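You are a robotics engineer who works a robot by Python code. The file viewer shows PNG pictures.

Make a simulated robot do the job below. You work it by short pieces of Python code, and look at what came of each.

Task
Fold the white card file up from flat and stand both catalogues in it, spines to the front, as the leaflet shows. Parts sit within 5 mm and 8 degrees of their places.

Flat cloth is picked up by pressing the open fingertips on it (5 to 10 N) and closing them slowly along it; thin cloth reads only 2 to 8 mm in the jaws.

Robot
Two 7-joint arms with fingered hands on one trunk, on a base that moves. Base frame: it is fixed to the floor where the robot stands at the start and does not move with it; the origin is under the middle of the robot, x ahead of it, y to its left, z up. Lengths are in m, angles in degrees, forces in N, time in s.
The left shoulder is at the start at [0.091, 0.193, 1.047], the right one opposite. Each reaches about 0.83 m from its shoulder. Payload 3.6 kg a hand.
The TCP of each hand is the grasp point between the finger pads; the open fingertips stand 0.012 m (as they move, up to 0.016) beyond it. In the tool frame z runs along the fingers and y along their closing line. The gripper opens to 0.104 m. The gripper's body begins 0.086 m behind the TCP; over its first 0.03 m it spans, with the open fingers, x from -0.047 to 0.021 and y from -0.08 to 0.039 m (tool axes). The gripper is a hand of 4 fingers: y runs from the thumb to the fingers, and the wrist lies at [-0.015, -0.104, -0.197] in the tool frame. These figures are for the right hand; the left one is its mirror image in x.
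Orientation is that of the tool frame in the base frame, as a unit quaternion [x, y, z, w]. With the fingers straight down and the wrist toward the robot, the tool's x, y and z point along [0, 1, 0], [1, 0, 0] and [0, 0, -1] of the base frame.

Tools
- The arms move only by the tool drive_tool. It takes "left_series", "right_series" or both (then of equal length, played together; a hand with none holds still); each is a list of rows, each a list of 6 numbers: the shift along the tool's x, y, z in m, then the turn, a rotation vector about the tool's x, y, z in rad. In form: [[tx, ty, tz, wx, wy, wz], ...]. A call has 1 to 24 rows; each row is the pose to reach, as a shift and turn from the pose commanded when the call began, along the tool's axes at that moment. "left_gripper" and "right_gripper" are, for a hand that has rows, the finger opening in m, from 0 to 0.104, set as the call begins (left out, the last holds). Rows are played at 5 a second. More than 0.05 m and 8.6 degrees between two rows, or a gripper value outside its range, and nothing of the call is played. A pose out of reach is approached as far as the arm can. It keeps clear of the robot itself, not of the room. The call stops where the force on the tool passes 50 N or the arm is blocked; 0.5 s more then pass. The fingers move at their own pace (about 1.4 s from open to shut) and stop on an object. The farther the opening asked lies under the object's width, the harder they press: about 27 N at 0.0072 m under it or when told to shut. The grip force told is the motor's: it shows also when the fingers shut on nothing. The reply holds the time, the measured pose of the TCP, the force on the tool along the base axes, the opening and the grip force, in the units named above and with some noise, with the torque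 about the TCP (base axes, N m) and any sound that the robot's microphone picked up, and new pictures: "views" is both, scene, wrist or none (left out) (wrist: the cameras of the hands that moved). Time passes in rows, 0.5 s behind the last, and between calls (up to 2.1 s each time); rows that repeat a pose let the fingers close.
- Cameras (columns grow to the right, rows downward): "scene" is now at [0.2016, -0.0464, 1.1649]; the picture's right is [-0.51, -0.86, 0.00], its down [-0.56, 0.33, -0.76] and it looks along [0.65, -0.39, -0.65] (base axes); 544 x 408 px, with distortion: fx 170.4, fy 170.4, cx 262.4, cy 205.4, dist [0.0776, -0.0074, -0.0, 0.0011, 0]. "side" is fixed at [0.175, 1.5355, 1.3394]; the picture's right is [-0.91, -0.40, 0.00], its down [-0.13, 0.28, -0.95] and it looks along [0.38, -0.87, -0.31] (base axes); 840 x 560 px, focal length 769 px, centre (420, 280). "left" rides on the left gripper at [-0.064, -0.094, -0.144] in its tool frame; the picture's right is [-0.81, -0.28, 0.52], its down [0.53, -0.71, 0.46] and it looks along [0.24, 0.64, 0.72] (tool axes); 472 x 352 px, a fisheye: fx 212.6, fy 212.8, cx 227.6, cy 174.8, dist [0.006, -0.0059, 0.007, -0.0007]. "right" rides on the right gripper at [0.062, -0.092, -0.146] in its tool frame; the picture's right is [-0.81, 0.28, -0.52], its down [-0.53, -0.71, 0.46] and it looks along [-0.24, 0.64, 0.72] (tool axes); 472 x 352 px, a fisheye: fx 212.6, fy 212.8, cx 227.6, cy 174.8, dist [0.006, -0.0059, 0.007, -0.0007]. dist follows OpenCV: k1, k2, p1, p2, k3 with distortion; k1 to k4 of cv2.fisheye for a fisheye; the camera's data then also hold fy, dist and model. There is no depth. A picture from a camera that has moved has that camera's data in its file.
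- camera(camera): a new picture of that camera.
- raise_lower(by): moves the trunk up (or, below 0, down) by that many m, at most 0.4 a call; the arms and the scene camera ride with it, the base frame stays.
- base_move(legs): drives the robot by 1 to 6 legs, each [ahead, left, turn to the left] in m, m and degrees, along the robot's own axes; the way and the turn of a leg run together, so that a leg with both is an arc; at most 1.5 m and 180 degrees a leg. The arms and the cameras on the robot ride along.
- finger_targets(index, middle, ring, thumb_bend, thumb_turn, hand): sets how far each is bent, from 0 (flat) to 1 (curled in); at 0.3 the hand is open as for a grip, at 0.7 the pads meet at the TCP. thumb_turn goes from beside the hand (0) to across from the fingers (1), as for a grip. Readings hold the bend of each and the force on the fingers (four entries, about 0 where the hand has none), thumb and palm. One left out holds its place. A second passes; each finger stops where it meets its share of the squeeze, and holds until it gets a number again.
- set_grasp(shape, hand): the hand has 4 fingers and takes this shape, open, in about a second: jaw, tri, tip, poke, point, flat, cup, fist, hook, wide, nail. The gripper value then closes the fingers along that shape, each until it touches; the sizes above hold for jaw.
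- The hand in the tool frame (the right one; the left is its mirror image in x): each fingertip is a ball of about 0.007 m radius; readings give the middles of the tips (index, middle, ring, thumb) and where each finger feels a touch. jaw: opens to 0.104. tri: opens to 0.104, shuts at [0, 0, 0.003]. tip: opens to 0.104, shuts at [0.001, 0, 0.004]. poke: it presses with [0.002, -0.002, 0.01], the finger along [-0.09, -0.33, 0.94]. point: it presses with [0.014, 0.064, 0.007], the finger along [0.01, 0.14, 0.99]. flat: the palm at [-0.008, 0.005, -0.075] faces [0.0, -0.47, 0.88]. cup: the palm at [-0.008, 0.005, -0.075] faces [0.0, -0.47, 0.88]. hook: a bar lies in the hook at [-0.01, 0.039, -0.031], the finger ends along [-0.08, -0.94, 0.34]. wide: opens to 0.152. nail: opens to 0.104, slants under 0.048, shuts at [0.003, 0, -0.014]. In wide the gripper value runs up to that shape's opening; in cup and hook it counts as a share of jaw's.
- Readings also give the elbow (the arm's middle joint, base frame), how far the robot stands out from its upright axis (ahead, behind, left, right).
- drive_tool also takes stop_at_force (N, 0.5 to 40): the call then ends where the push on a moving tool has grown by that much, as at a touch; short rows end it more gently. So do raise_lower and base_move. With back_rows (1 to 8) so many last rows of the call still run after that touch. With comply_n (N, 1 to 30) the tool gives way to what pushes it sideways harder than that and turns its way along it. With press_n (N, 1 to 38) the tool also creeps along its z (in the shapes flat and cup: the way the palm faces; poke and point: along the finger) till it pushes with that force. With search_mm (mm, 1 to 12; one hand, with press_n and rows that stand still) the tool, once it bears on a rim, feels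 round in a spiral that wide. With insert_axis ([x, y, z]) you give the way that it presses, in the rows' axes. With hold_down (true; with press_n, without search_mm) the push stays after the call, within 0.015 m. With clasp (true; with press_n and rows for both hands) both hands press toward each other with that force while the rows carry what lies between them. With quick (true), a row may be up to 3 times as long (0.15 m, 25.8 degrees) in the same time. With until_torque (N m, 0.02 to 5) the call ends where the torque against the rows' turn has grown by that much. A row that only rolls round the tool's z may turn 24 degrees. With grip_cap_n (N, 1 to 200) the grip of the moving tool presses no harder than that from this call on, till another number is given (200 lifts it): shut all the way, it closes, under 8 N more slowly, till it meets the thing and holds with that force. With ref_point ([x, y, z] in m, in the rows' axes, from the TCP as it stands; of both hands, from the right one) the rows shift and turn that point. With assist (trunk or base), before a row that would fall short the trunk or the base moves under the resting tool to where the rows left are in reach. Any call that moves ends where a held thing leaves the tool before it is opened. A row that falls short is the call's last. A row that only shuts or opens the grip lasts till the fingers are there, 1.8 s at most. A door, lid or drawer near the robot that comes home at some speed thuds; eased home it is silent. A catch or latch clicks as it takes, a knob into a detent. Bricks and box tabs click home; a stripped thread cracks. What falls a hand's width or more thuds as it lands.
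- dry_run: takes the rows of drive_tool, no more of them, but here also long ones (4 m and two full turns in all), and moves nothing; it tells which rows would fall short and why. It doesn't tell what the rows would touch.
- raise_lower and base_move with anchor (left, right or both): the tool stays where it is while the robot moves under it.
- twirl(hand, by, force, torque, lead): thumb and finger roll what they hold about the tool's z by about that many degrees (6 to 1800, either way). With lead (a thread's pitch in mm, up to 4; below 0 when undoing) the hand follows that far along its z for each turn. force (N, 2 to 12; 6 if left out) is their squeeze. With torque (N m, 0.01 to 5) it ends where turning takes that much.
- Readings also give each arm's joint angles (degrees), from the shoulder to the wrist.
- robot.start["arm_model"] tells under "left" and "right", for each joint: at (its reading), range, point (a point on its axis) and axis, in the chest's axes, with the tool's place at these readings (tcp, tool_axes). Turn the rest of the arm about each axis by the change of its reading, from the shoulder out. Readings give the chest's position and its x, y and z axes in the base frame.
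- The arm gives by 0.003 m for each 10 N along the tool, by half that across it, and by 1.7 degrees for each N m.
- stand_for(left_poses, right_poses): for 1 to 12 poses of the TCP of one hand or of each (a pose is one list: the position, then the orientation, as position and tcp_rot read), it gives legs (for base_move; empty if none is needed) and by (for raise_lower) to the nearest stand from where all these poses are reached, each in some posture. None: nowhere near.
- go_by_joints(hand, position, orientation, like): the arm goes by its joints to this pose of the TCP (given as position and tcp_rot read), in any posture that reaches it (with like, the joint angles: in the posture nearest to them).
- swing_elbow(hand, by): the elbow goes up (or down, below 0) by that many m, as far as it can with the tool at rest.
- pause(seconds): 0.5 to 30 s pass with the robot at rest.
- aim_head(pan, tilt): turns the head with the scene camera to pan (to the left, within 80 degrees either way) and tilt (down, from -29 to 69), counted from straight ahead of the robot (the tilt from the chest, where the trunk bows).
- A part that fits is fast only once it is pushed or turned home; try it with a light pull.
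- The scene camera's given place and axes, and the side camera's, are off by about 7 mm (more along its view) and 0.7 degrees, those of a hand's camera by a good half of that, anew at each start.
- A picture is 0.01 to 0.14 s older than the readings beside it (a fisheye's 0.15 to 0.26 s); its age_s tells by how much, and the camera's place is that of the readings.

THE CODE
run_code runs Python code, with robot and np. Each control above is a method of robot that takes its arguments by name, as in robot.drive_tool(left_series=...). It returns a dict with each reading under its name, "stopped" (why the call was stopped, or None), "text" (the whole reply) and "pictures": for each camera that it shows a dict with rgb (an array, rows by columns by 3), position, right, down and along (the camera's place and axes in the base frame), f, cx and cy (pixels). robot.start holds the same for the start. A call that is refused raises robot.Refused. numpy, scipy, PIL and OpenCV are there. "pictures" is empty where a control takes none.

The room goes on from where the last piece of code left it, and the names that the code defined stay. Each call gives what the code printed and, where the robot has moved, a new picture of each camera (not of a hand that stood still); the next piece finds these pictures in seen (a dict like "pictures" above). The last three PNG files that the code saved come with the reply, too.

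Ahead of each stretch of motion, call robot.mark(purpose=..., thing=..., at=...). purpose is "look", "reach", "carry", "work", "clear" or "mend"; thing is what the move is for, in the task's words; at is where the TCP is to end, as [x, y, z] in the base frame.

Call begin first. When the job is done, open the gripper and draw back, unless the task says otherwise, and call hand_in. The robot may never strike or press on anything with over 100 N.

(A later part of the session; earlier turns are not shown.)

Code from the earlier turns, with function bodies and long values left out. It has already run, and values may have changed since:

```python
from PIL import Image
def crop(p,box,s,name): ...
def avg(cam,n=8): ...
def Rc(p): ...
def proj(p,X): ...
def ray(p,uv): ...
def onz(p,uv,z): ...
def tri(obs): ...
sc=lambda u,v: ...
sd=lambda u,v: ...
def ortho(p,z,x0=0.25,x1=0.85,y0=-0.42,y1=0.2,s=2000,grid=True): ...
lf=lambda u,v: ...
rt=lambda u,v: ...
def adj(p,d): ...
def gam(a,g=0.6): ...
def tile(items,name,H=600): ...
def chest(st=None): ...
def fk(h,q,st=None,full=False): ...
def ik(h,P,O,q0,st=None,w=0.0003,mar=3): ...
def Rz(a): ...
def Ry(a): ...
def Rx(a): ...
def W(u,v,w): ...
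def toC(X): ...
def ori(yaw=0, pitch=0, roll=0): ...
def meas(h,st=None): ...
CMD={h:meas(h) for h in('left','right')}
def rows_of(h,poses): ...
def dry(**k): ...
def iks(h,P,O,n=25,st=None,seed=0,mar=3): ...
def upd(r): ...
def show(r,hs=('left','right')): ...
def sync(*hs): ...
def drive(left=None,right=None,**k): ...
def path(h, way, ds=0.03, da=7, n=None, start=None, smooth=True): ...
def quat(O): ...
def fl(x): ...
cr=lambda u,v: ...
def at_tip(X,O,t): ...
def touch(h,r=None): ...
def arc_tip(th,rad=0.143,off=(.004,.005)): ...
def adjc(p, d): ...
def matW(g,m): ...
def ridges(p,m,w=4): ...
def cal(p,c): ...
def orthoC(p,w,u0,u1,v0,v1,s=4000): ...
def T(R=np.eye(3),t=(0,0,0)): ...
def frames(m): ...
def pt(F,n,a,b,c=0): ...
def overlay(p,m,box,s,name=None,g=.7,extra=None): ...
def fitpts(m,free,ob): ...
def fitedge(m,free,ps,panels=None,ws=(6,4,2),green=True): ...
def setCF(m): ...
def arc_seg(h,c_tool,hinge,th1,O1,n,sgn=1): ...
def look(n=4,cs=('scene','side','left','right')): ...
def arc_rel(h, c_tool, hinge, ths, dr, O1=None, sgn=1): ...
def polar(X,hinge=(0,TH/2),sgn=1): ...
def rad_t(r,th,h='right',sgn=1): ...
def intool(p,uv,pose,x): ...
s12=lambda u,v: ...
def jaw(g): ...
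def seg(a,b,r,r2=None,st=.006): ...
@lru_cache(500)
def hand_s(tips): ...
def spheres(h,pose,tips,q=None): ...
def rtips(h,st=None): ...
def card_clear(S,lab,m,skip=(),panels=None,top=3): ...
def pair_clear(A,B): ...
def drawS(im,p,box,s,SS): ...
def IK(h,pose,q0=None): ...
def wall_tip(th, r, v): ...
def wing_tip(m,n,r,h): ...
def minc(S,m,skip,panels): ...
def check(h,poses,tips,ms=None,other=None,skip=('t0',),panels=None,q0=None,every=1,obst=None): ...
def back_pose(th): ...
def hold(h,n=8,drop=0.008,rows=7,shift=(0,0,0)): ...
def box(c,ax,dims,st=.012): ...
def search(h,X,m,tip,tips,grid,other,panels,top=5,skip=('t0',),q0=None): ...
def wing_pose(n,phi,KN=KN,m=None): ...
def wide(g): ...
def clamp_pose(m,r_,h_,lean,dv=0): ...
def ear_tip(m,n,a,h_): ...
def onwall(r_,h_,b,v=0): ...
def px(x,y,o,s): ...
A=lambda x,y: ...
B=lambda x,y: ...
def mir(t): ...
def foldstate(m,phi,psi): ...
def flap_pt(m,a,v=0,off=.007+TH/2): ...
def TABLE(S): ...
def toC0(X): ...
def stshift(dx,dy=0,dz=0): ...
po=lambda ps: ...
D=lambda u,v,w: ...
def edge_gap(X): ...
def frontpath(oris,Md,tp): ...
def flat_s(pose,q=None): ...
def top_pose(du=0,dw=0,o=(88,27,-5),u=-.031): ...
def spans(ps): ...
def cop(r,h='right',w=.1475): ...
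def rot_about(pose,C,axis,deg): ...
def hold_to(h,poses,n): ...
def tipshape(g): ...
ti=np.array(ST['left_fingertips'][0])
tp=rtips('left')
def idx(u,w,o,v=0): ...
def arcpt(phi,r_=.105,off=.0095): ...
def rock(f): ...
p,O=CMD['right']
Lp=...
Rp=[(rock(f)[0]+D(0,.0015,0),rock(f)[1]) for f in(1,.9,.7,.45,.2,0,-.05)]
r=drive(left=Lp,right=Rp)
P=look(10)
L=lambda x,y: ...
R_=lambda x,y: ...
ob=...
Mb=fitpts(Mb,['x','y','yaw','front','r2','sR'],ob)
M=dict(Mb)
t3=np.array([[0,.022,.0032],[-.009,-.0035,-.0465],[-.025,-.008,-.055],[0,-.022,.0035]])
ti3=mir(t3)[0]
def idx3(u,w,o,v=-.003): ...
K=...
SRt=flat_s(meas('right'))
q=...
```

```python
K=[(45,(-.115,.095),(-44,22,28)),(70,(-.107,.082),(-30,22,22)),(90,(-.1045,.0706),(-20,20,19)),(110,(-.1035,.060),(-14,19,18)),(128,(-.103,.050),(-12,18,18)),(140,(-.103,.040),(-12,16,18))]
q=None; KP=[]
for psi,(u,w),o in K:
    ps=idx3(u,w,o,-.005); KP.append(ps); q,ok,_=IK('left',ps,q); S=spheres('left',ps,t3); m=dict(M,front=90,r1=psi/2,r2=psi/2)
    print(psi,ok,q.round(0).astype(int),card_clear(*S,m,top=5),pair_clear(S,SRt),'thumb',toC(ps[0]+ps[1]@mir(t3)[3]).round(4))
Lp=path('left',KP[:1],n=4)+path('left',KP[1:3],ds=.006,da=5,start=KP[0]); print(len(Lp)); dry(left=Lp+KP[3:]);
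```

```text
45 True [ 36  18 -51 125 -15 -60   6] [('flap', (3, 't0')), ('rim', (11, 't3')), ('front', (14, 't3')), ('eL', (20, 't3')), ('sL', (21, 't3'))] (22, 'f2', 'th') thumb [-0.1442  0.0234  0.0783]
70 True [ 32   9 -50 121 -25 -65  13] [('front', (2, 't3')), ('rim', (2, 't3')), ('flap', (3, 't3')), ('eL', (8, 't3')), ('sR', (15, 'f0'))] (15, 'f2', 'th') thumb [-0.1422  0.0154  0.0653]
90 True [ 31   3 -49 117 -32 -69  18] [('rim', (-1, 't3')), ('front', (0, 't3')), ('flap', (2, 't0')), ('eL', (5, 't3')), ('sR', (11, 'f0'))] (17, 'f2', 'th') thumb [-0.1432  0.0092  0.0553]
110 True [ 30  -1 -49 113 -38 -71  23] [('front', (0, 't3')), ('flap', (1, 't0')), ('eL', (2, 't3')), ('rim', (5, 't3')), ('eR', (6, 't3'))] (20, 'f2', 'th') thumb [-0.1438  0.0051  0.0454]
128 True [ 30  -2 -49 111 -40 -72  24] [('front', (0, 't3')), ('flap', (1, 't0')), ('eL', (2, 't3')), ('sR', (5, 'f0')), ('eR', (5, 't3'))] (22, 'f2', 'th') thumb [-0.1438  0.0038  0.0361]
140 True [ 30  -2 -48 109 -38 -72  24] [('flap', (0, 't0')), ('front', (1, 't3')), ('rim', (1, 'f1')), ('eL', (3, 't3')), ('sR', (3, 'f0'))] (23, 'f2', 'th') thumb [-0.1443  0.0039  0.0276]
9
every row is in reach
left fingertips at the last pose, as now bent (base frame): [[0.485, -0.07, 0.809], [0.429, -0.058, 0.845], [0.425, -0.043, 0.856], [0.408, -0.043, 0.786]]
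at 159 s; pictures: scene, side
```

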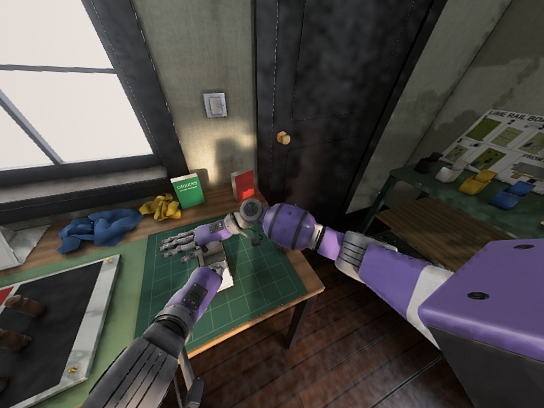

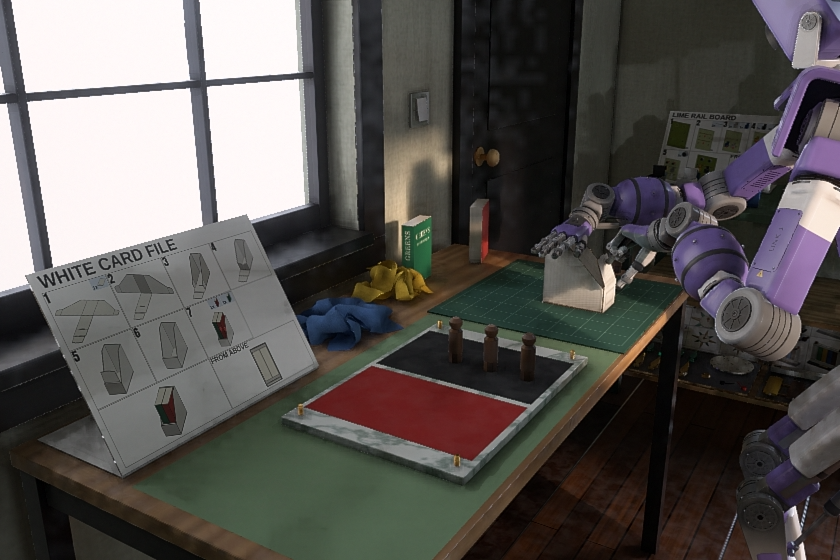

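```python
t3[0,1]=.0235; t3[3,1]=-.0235; ti3=mir(t3)[0]
KP=[idx3(u,w,o,-.005) for _,(u,w),o in K]
Lp=path('left',KP[:1],n=4)+path('left',KP[1:3],ds=.006,da=5,start=KP[0])
robot.mark(purpose='work',thing='card file inner flap',at=fl(KP[-1][0]))
r=drive(left=Lp,left_gripper=.033,grip_cap_n=8); show(r); print(cop(r),touch('left'))
P=look(8); Mb=dict(M,r1=45,r2=45)
overlay(P['scene'],Mb,(190,235,250,325),12,'a.png',g=.75); overlay(P['right'],Mb,(0,60,240,330),4,'b.png',g=1.0);overlay(P['left'],Mb,(160,100,340,320),5,'c.png',g=1.3);
```

```text
t 161.0 stopped: None {}
left tcp(card) [-0.1241 -0.0002  0.0651] cmd-meas [-0.0024  0.0021  0.0003] ang 0.4 F(card) [1.1 0.6 2.5] gap 0.0391 grip 6.8 ff [1.7, 0.0, 0.0, 0.1, 0.3, 0.1]
   tips(card) [[-0.0972, -0.0091, 0.0715], [-0.1457, 0.0001, 0.1075], [-0.1476, 0.0151, 0.1188], [-0.1447, 0.0089, 0.0534]] q [32.2, 4.1, -50.6, 116.4, -32.4, -70.3, 20.8]
right tcp(card) [-0.037   0.0361  0.0677] cmd-meas [-0.0046  0.0017 -0.0135] ang 1.9 F(card) [ 4.2  1.2 30.2] gap 0.0959 grip 0.1 ff [0.0, 5.4, 4.5, 0.0, 0.0, 20.3]
   tips(card) [[-0.0516, 0.1122, 0.1304], [-0.029, 0.1214, 0.1402], [-0.0073, 0.1098, 0.1375], [-0.082, 0.0677, 0.1297]] q [63.6, 32.5, -45.2, 82.6, 101.1, -50.7, -71.6]
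('F', array([ 4.2,  1.2, 30.2]), 'CoP u,v', array([-0.0356, -0.0126]), 'Tz', np.float64(0.005)) [[-0.0909, -0.0113, 0.0644], None, None, [-0.1364, 0.009, 0.0539]]
at 161 s; pictures: scene, left, side, a.png, b.png, c.png
```

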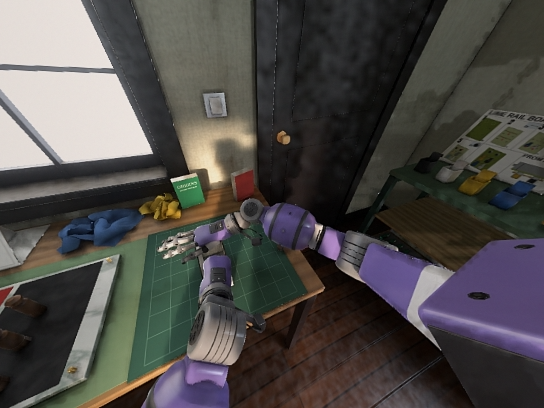

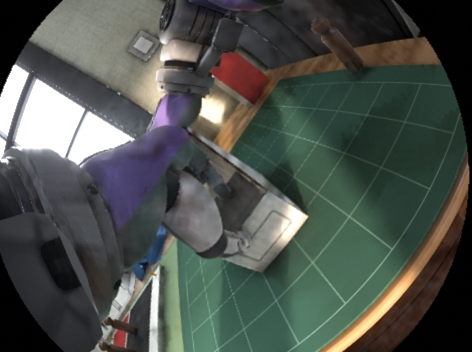

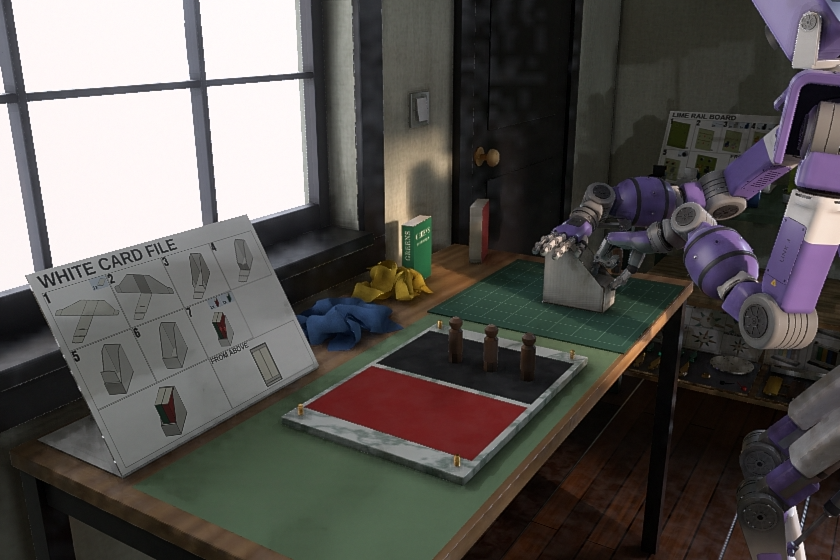

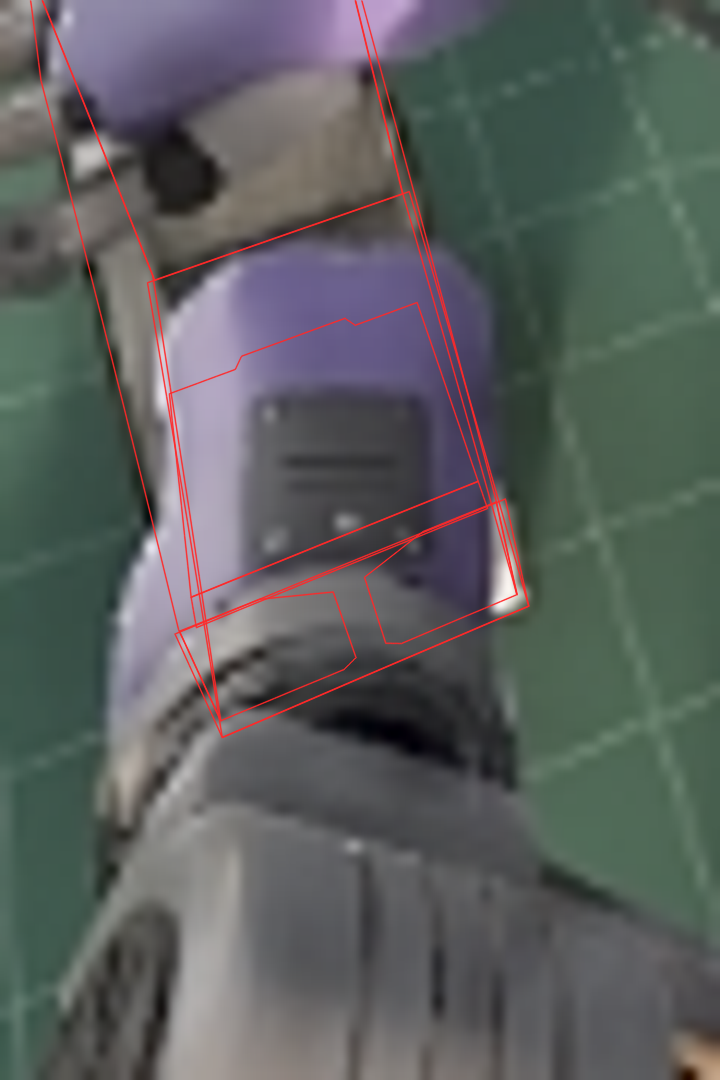

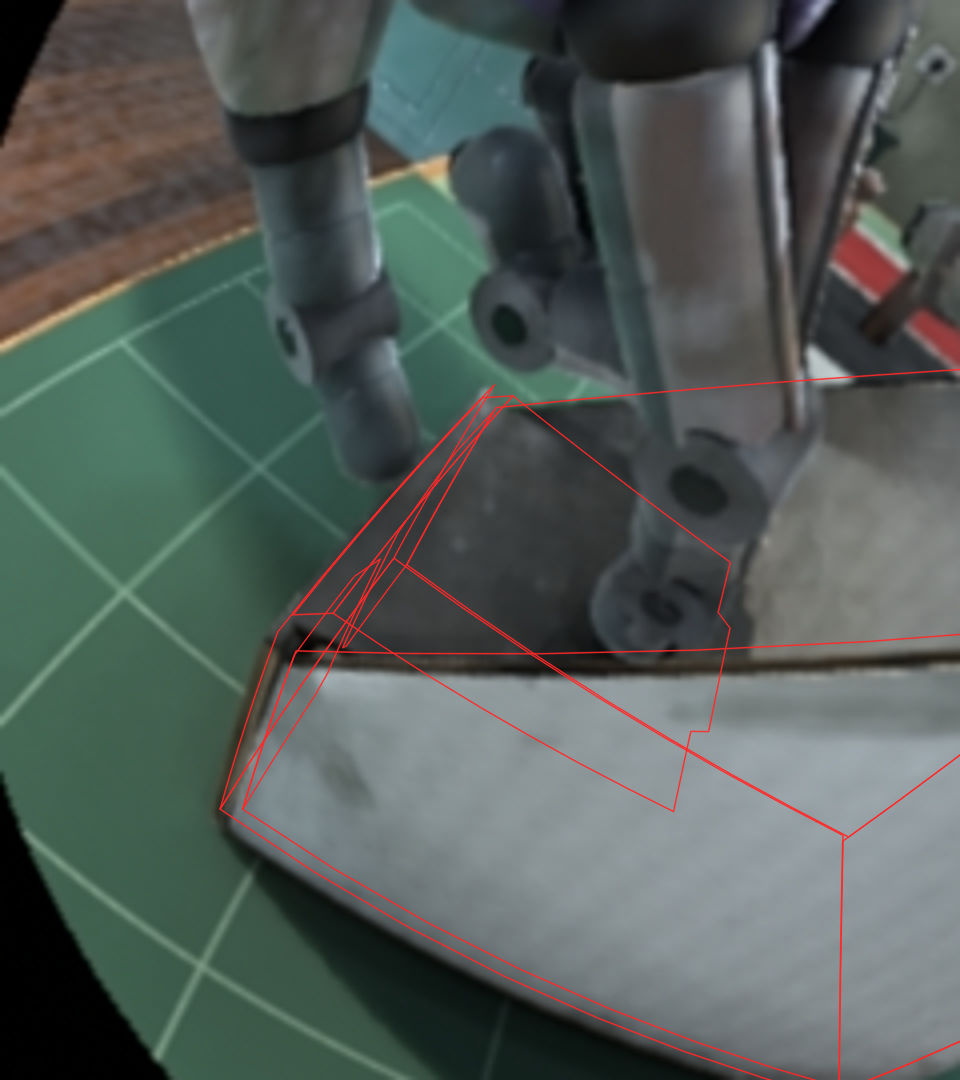

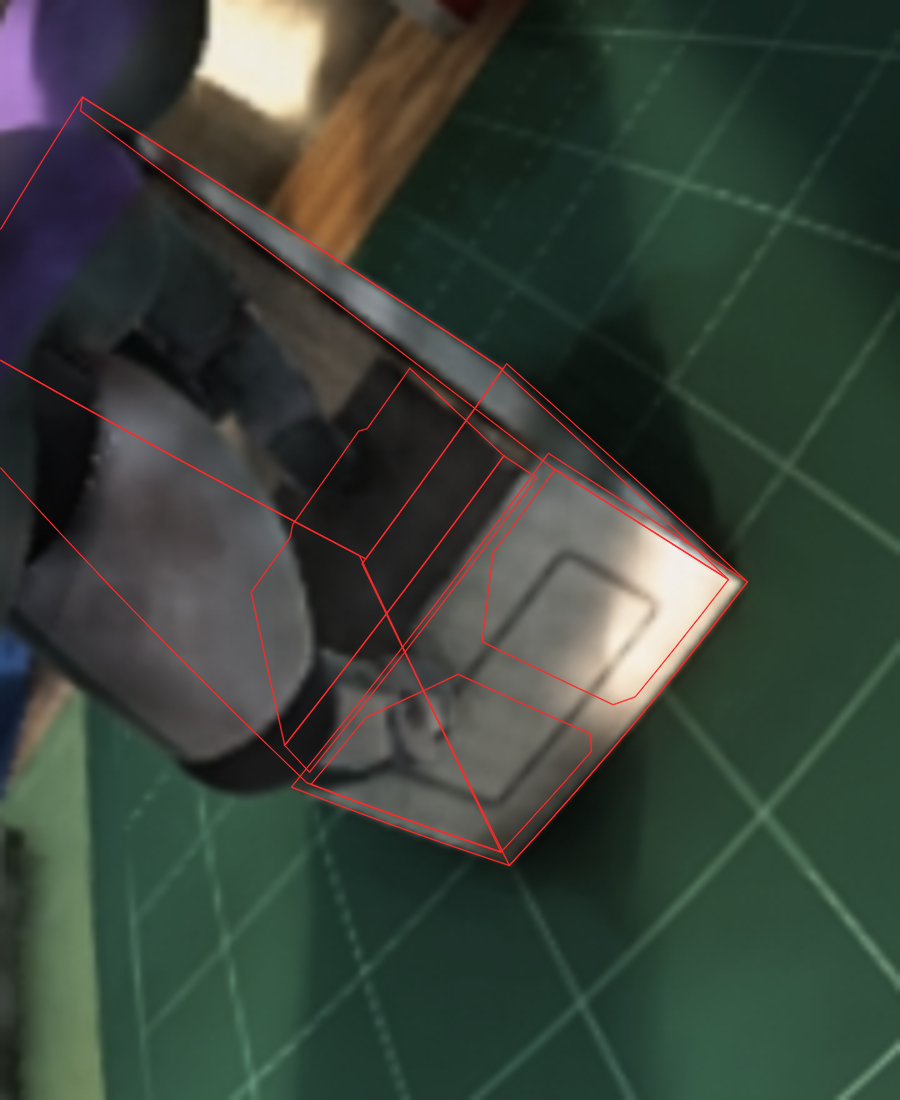

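```python
Lp=path('left',KP[3:],ds=.0055,da=5); print(len(Lp))
r=drive(left=Lp); show(r); print(cop(r),touch('left'))
P=look(8); Mb=dict(M,r1=72,r2=72)
overlay(P['right'],Mb,(0,60,240,330),4,'b.png',g=1.0);overlay(P['left'],Mb,(160,100,340,320),5,'c.png',g=.8);overlay(P['side'],Mb,(530,200,680,330),7,'a.png');
```

```text
6
t 162.7 stopped: None {}
left tcp(card) [-0.1245 -0.0027  0.0372] cmd-meas [-0.0016  0.0016 -0.0008] ang 0.4 F(card) [-0.3 -0.8  1.4] gap 0.034 grip 2.8 ff [2.2, 0.0, 0.0, 0.0, 1.0, 0.1]
   tips(card) [[-0.1003, -0.0058, 0.0398], [-0.1433, -0.0063, 0.0858], [-0.1473, 0.0078, 0.0981], [-0.1431, 0.0022, 0.0279]] q [31.1, -1.4, -49.7, 109.2, -38.1, -73.2, 25.0]
right tcp(card) [-0.0378  0.0375  0.0678] cmd-meas [-0.0038  0.0003 -0.0136] ang 1.6 F(card) [ 3.2  2.  31.4] gap 0.0959 grip 0.0 ff [0.1, 11.0, 0.6, 0.0, 0.0, 18.8]
   tips(card) [[-0.0528, 0.1131, 0.131], [-0.0297, 0.1229, 0.134], [-0.0078, 0.1107, 0.1373], [-0.0831, 0.0685, 0.1299]] q [63.5, 32.4, -45.1, 82.6, 101.4, -50.8, -72.0]
('F', array([ 3.2,  2. , 31.4]), 'CoP u,v', array([-0.0386, -0.0054]), 'Tz', np.float64(0.096)) [[-0.104, -0.0068, 0.0372], None, None, [-0.1368, 0.0028, 0.028]]
at 163 s; pictures: scene, left, side, b.png, c.png, a.png
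```

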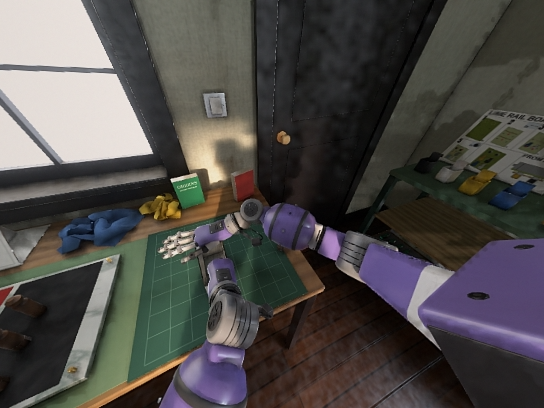

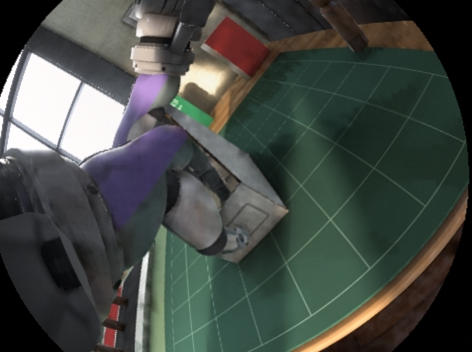

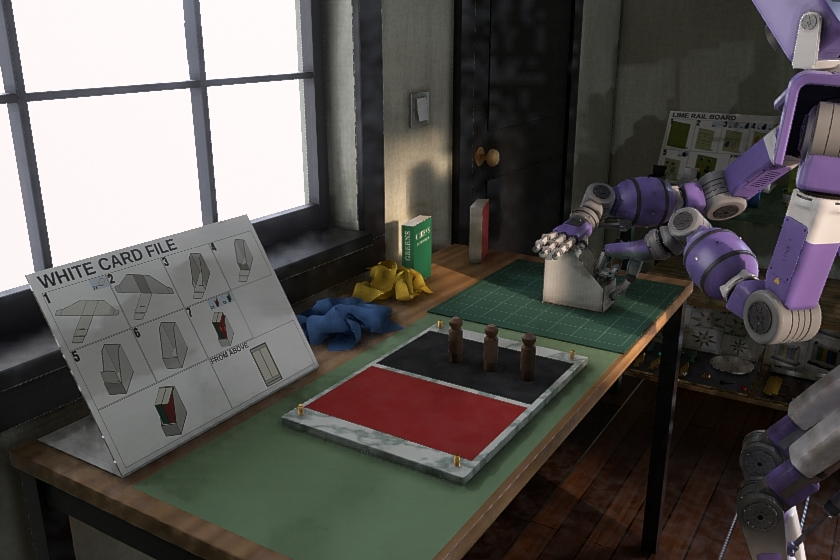

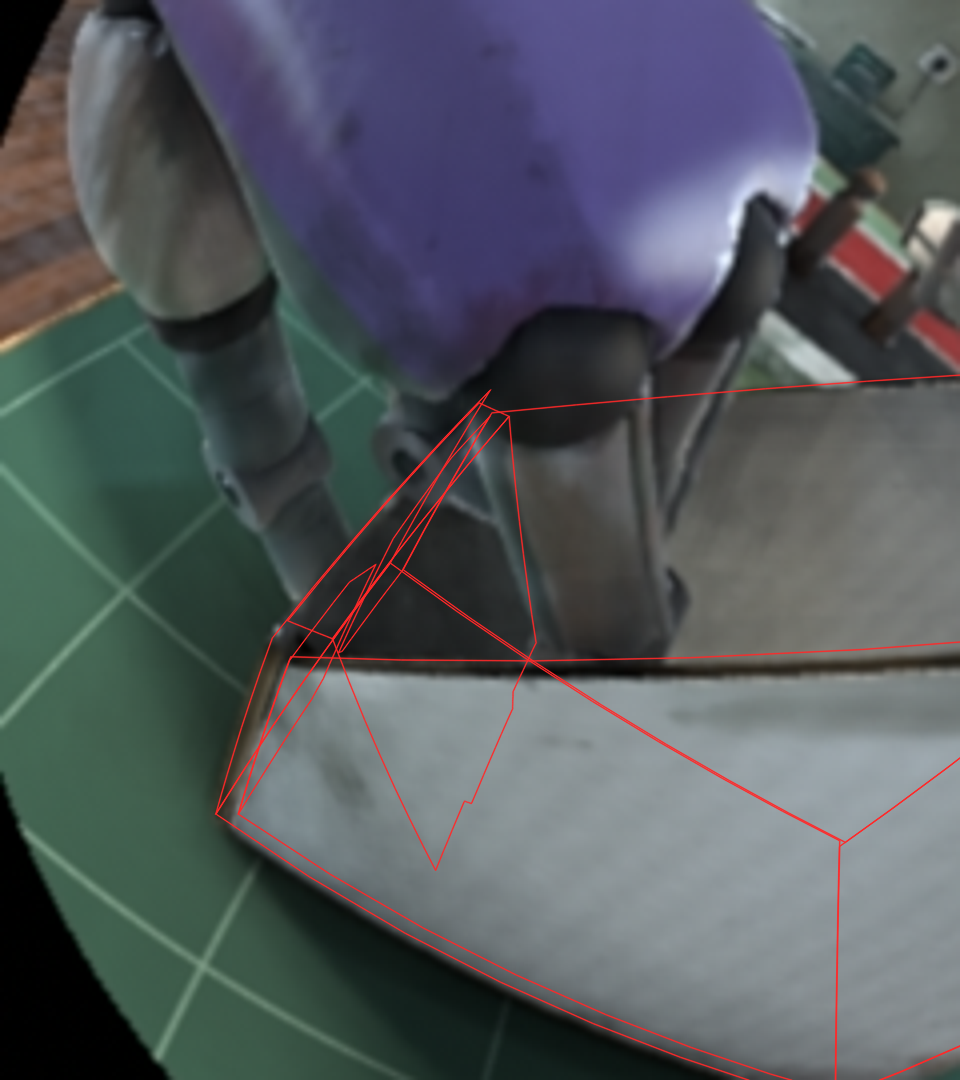

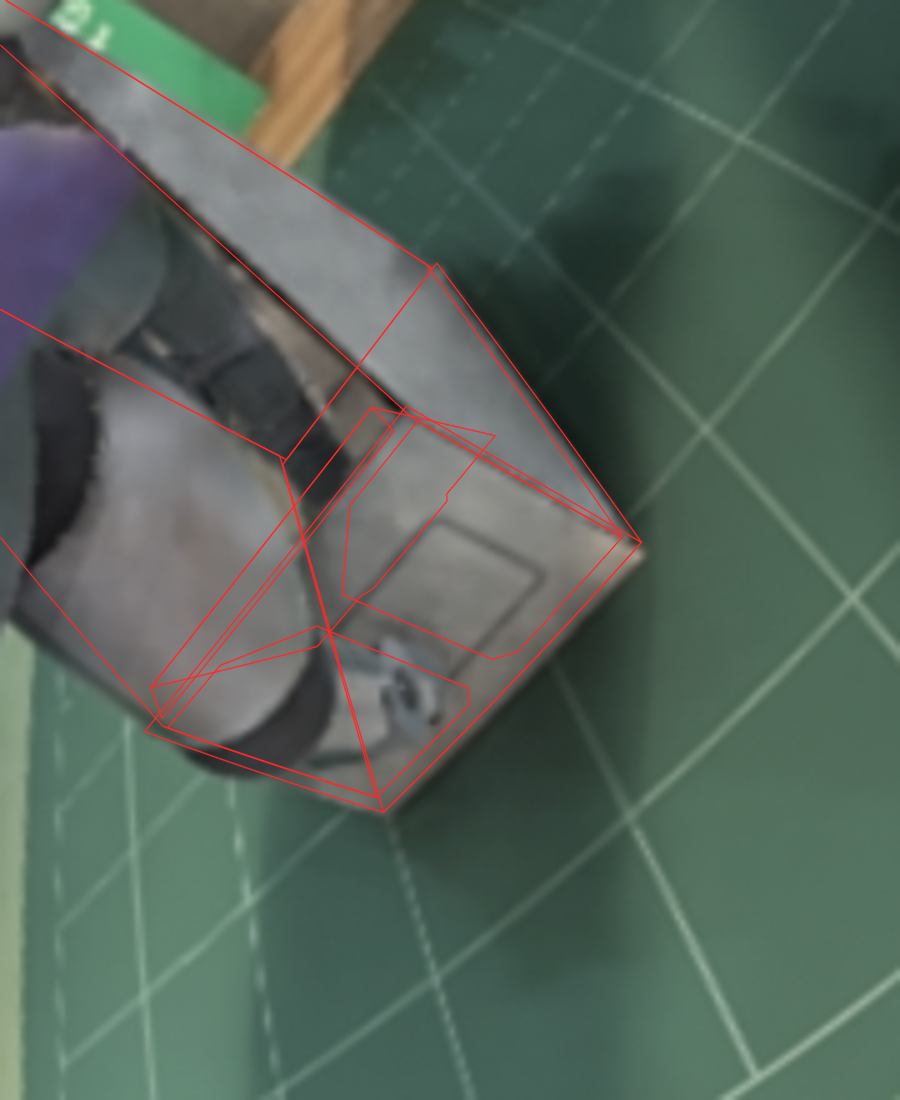

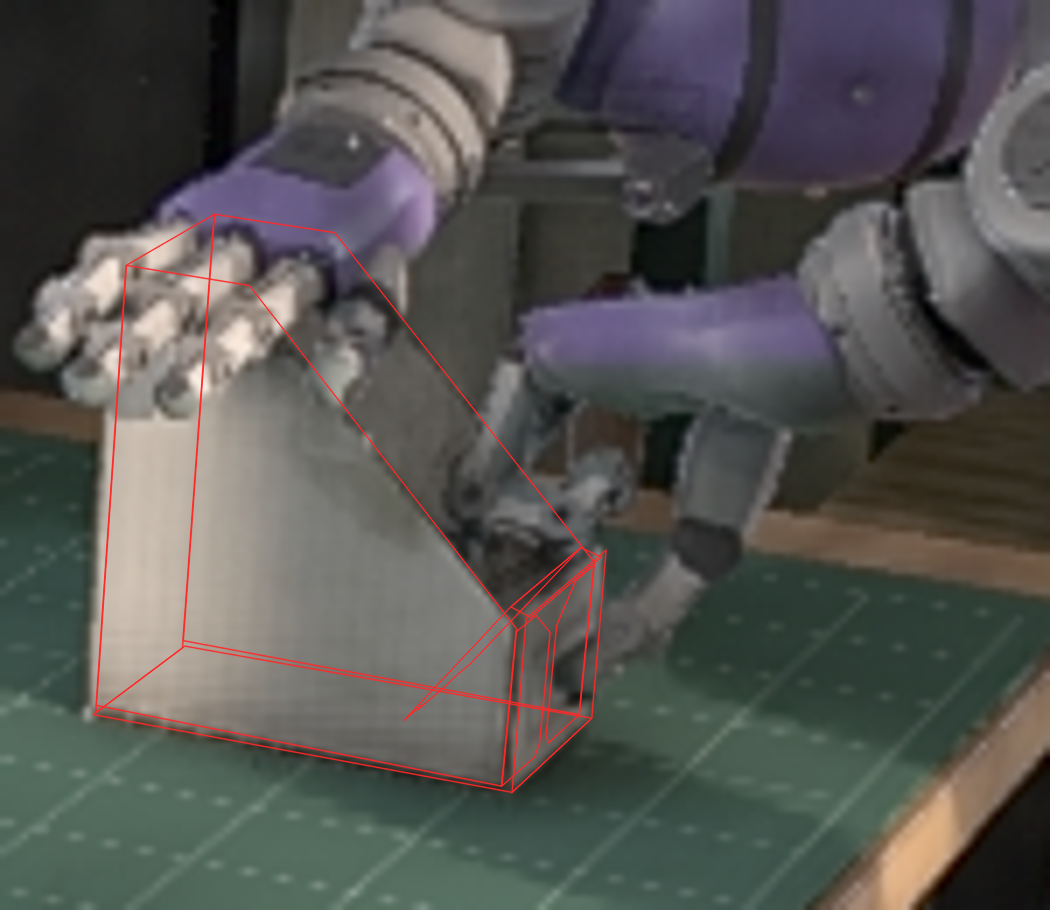

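```python
Pn=at_tip(W(-.1325,-.002,.032),ori(-8,8,14),np.array([0,0,.0035]))
S=spheres('left',Pn,tipshape(.009)); print(card_clear(*S,dict(M,front=90,r1=90,r2=90),top=6),pair_clear(S,SRt))
Lp=path('left',[Pn],n=4)+[Pn]*4
r=drive(left=Lp,left_gripper=0,grip_cap_n=25); show(r); print(cop(r),touch('left')); print([l for l in r['text'].split('\n') if 'sound' in l or 'heard' in l or 'click' in l])
P=look(8); Mb=dict(M,r1=90,r2=90)
overlay(P['right'],Mb,(0,60,240,330),4,'b.png',g=1.0);overlay(P['left'],Mb,(160,100,340,320),5,'c.png',g=.8);overlay(P['side'],Mb,(530,200,680,330),7,'a.png');
```

```text
[('flap', (0, 't0')), ('front', (1, 't3')), ('rim', (2, 'f1')), ('eL', (4, 't3')), ('eR', (4, 't3')), ('sR', (6, 'f0'))] (18, 'f2', 'th')
t 164.8 stopped: None {}
left tcp(card) [-0.1308 -0.0057  0.0362] cmd-meas [-0.0023  0.0029 -0.0008] ang 0.4 F(card) [0.4 0.8 0.5] gap 0.0203 grip 11.5 ff [9.9, 0.0, 0.0, 0.0, 9.3, 0.0]
   tips(card) [[-0.112, -0.008, 0.035], [-0.1428, -0.0096, 0.0895], [-0.1437, 0.006, 0.1004], [-0.1418, -0.0033, 0.032]] q [37.4, -1.3, -51.0, 108.5, -28.4, -84.7, 27.7]
right tcp(card) [-0.0376  0.0372  0.0676] cmd-meas [-0.004   0.0006 -0.0134] ang 1.7 F(card) [ 1.9  1.4 30.6] gap 0.0959 grip 0.2 ff [0.1, 10.6, 2.0, 0.0, 0.1, 17.9]
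   tips(card) [[-0.0526, 0.113, 0.1306], [-0.0295, 0.1219, 0.1353], [-0.0081, 0.1105, 0.1372], [-0.083, 0.0685, 0.1295]] q [63.4, 32.5, -45.1, 82.8, 101.2, -50.6, -71.9]
('F', array([ 1.9,  1.4, 30.6]), 'CoP u,v', array([-0.0381, -0.0057]), 'Tz', np.float64(0.047)) [[-0.1166, -0.0069, 0.0327], None, None, [-0.1372, -0.0029, 0.0328]]
[]
at 165 s; pictures: scene, left, side, b.png, c.png, a.png
```

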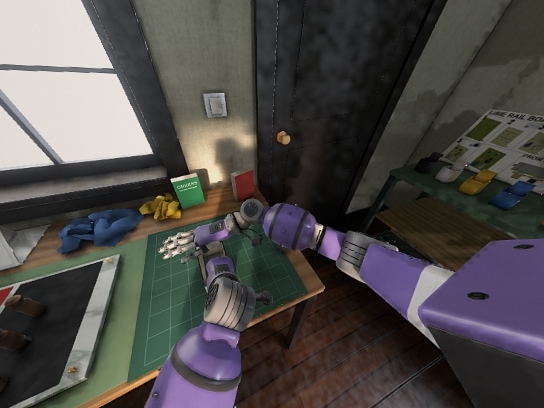

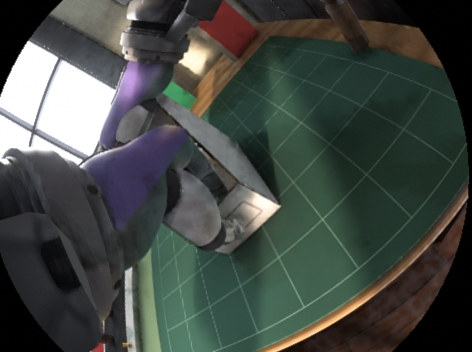

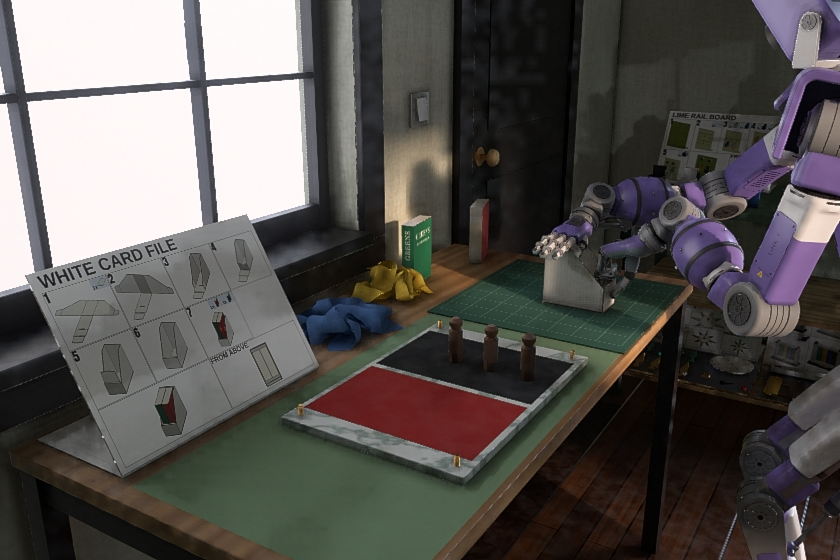

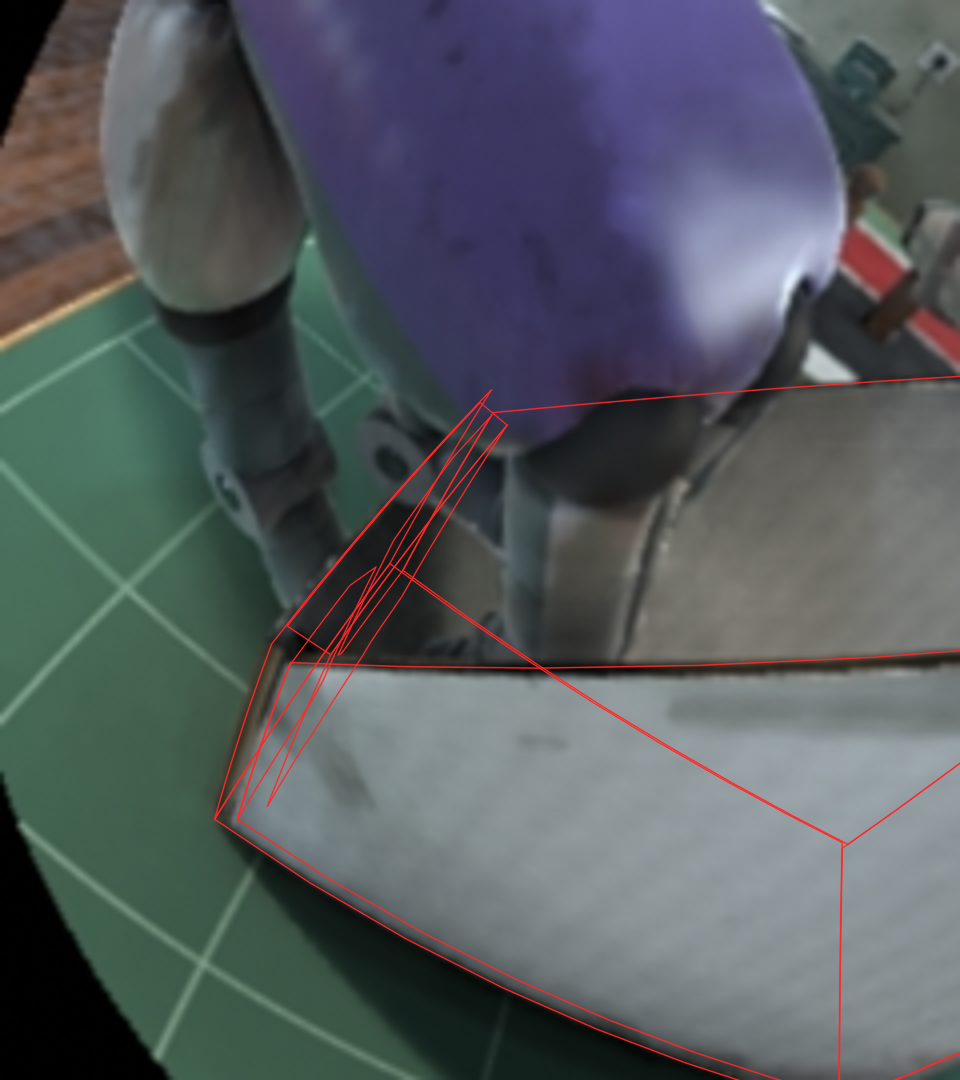

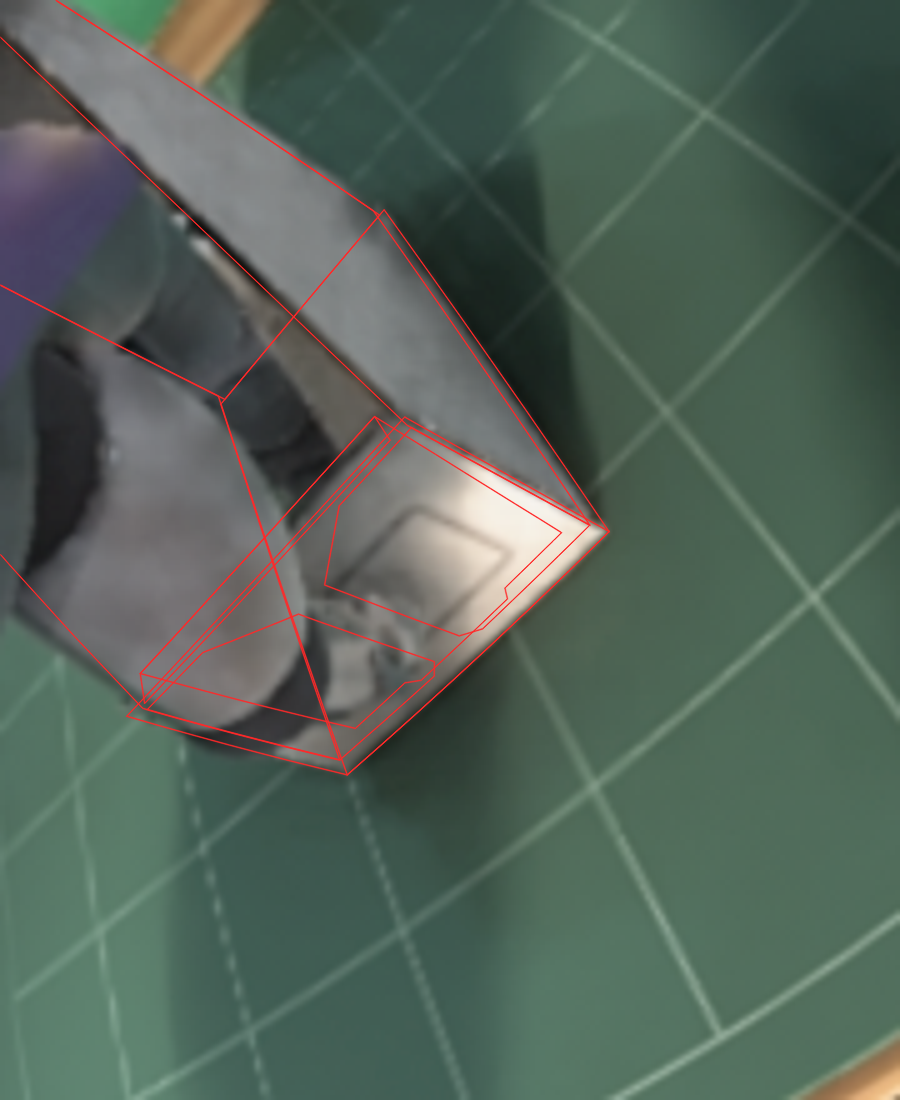

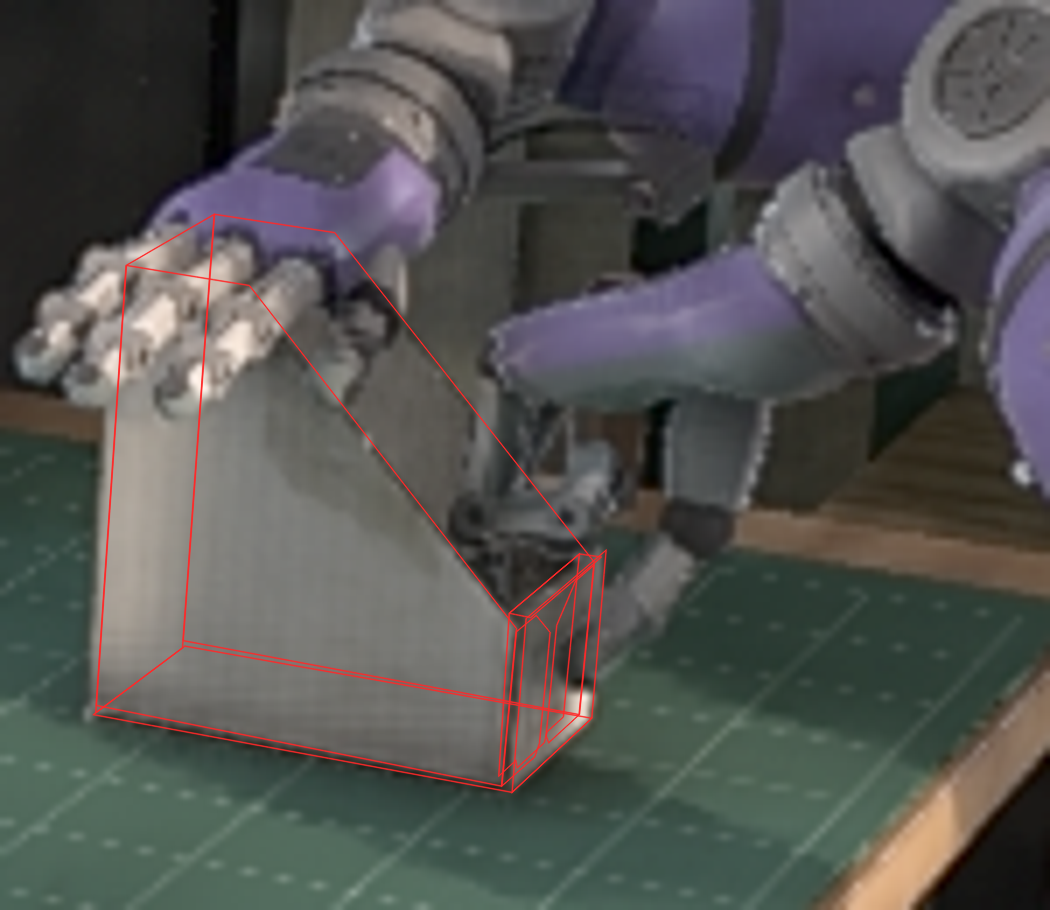

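```python
r=upd(robot.pause(seconds=.5)); show(r,('left',)); print(touch('left')); print(r['text'][:300])
P=look(16,('right','left','side'))
a=overlay(P['right'],None,(45,150,145,280),9,None,g=.55); b=overlay(P['right'],dict(M,r1=90,r2=65),(45,150,145,280),9,None,g=.55); Image.fromarray(np.hstack([a,b])).save('a.png')
overlay(P['left'],None,(205,160,290,240),12,'b.png',g=.6);
```

```text
t 165.3 stopped: None {}
left tcp(card) [-0.1308 -0.006   0.0362] cmd-meas [-0.0022  0.0032 -0.0008] ang 0.4 F(card) [ 2.3 -0.1  1.3] gap 0.0191 grip 11.2 ff [9.3, 0.0, 0.0, 0.0, 8.4, 0.1]
   tips(card) [[-0.112, -0.0083, 0.035], [-0.1434, -0.0104, 0.093], [-0.1435, 0.0046, 0.1036], [-0.1418, -0.0036, 0.032]] q [37.4, -1.3, -51.0, 108.5, -28.4, -84.7, 27.8]
[[-0.1169, -0.0083, 0.0328], None, None, [-0.1366, -0.0034, 0.0326]]
time_s: 165.3
left_position: [0.4381, -0.0589, 0.8]
left_tcp_rot: [0.784, 0.604, 0.139, -0.017]
left_ft_force: [2.3, -0.4, 1.3]
left_mean force: [0.7, -0.02, -0.09]
left_ft_torque: [0.04, -0.04, -0.01]
left_finger_gap: 0.0191
left_gripper_force: 11.2
left_shape: tip
left_bend: [0.61, 1.0, 1.0, 0.64,
at 165 s; pictures: scene, side, a.png, b.png
```

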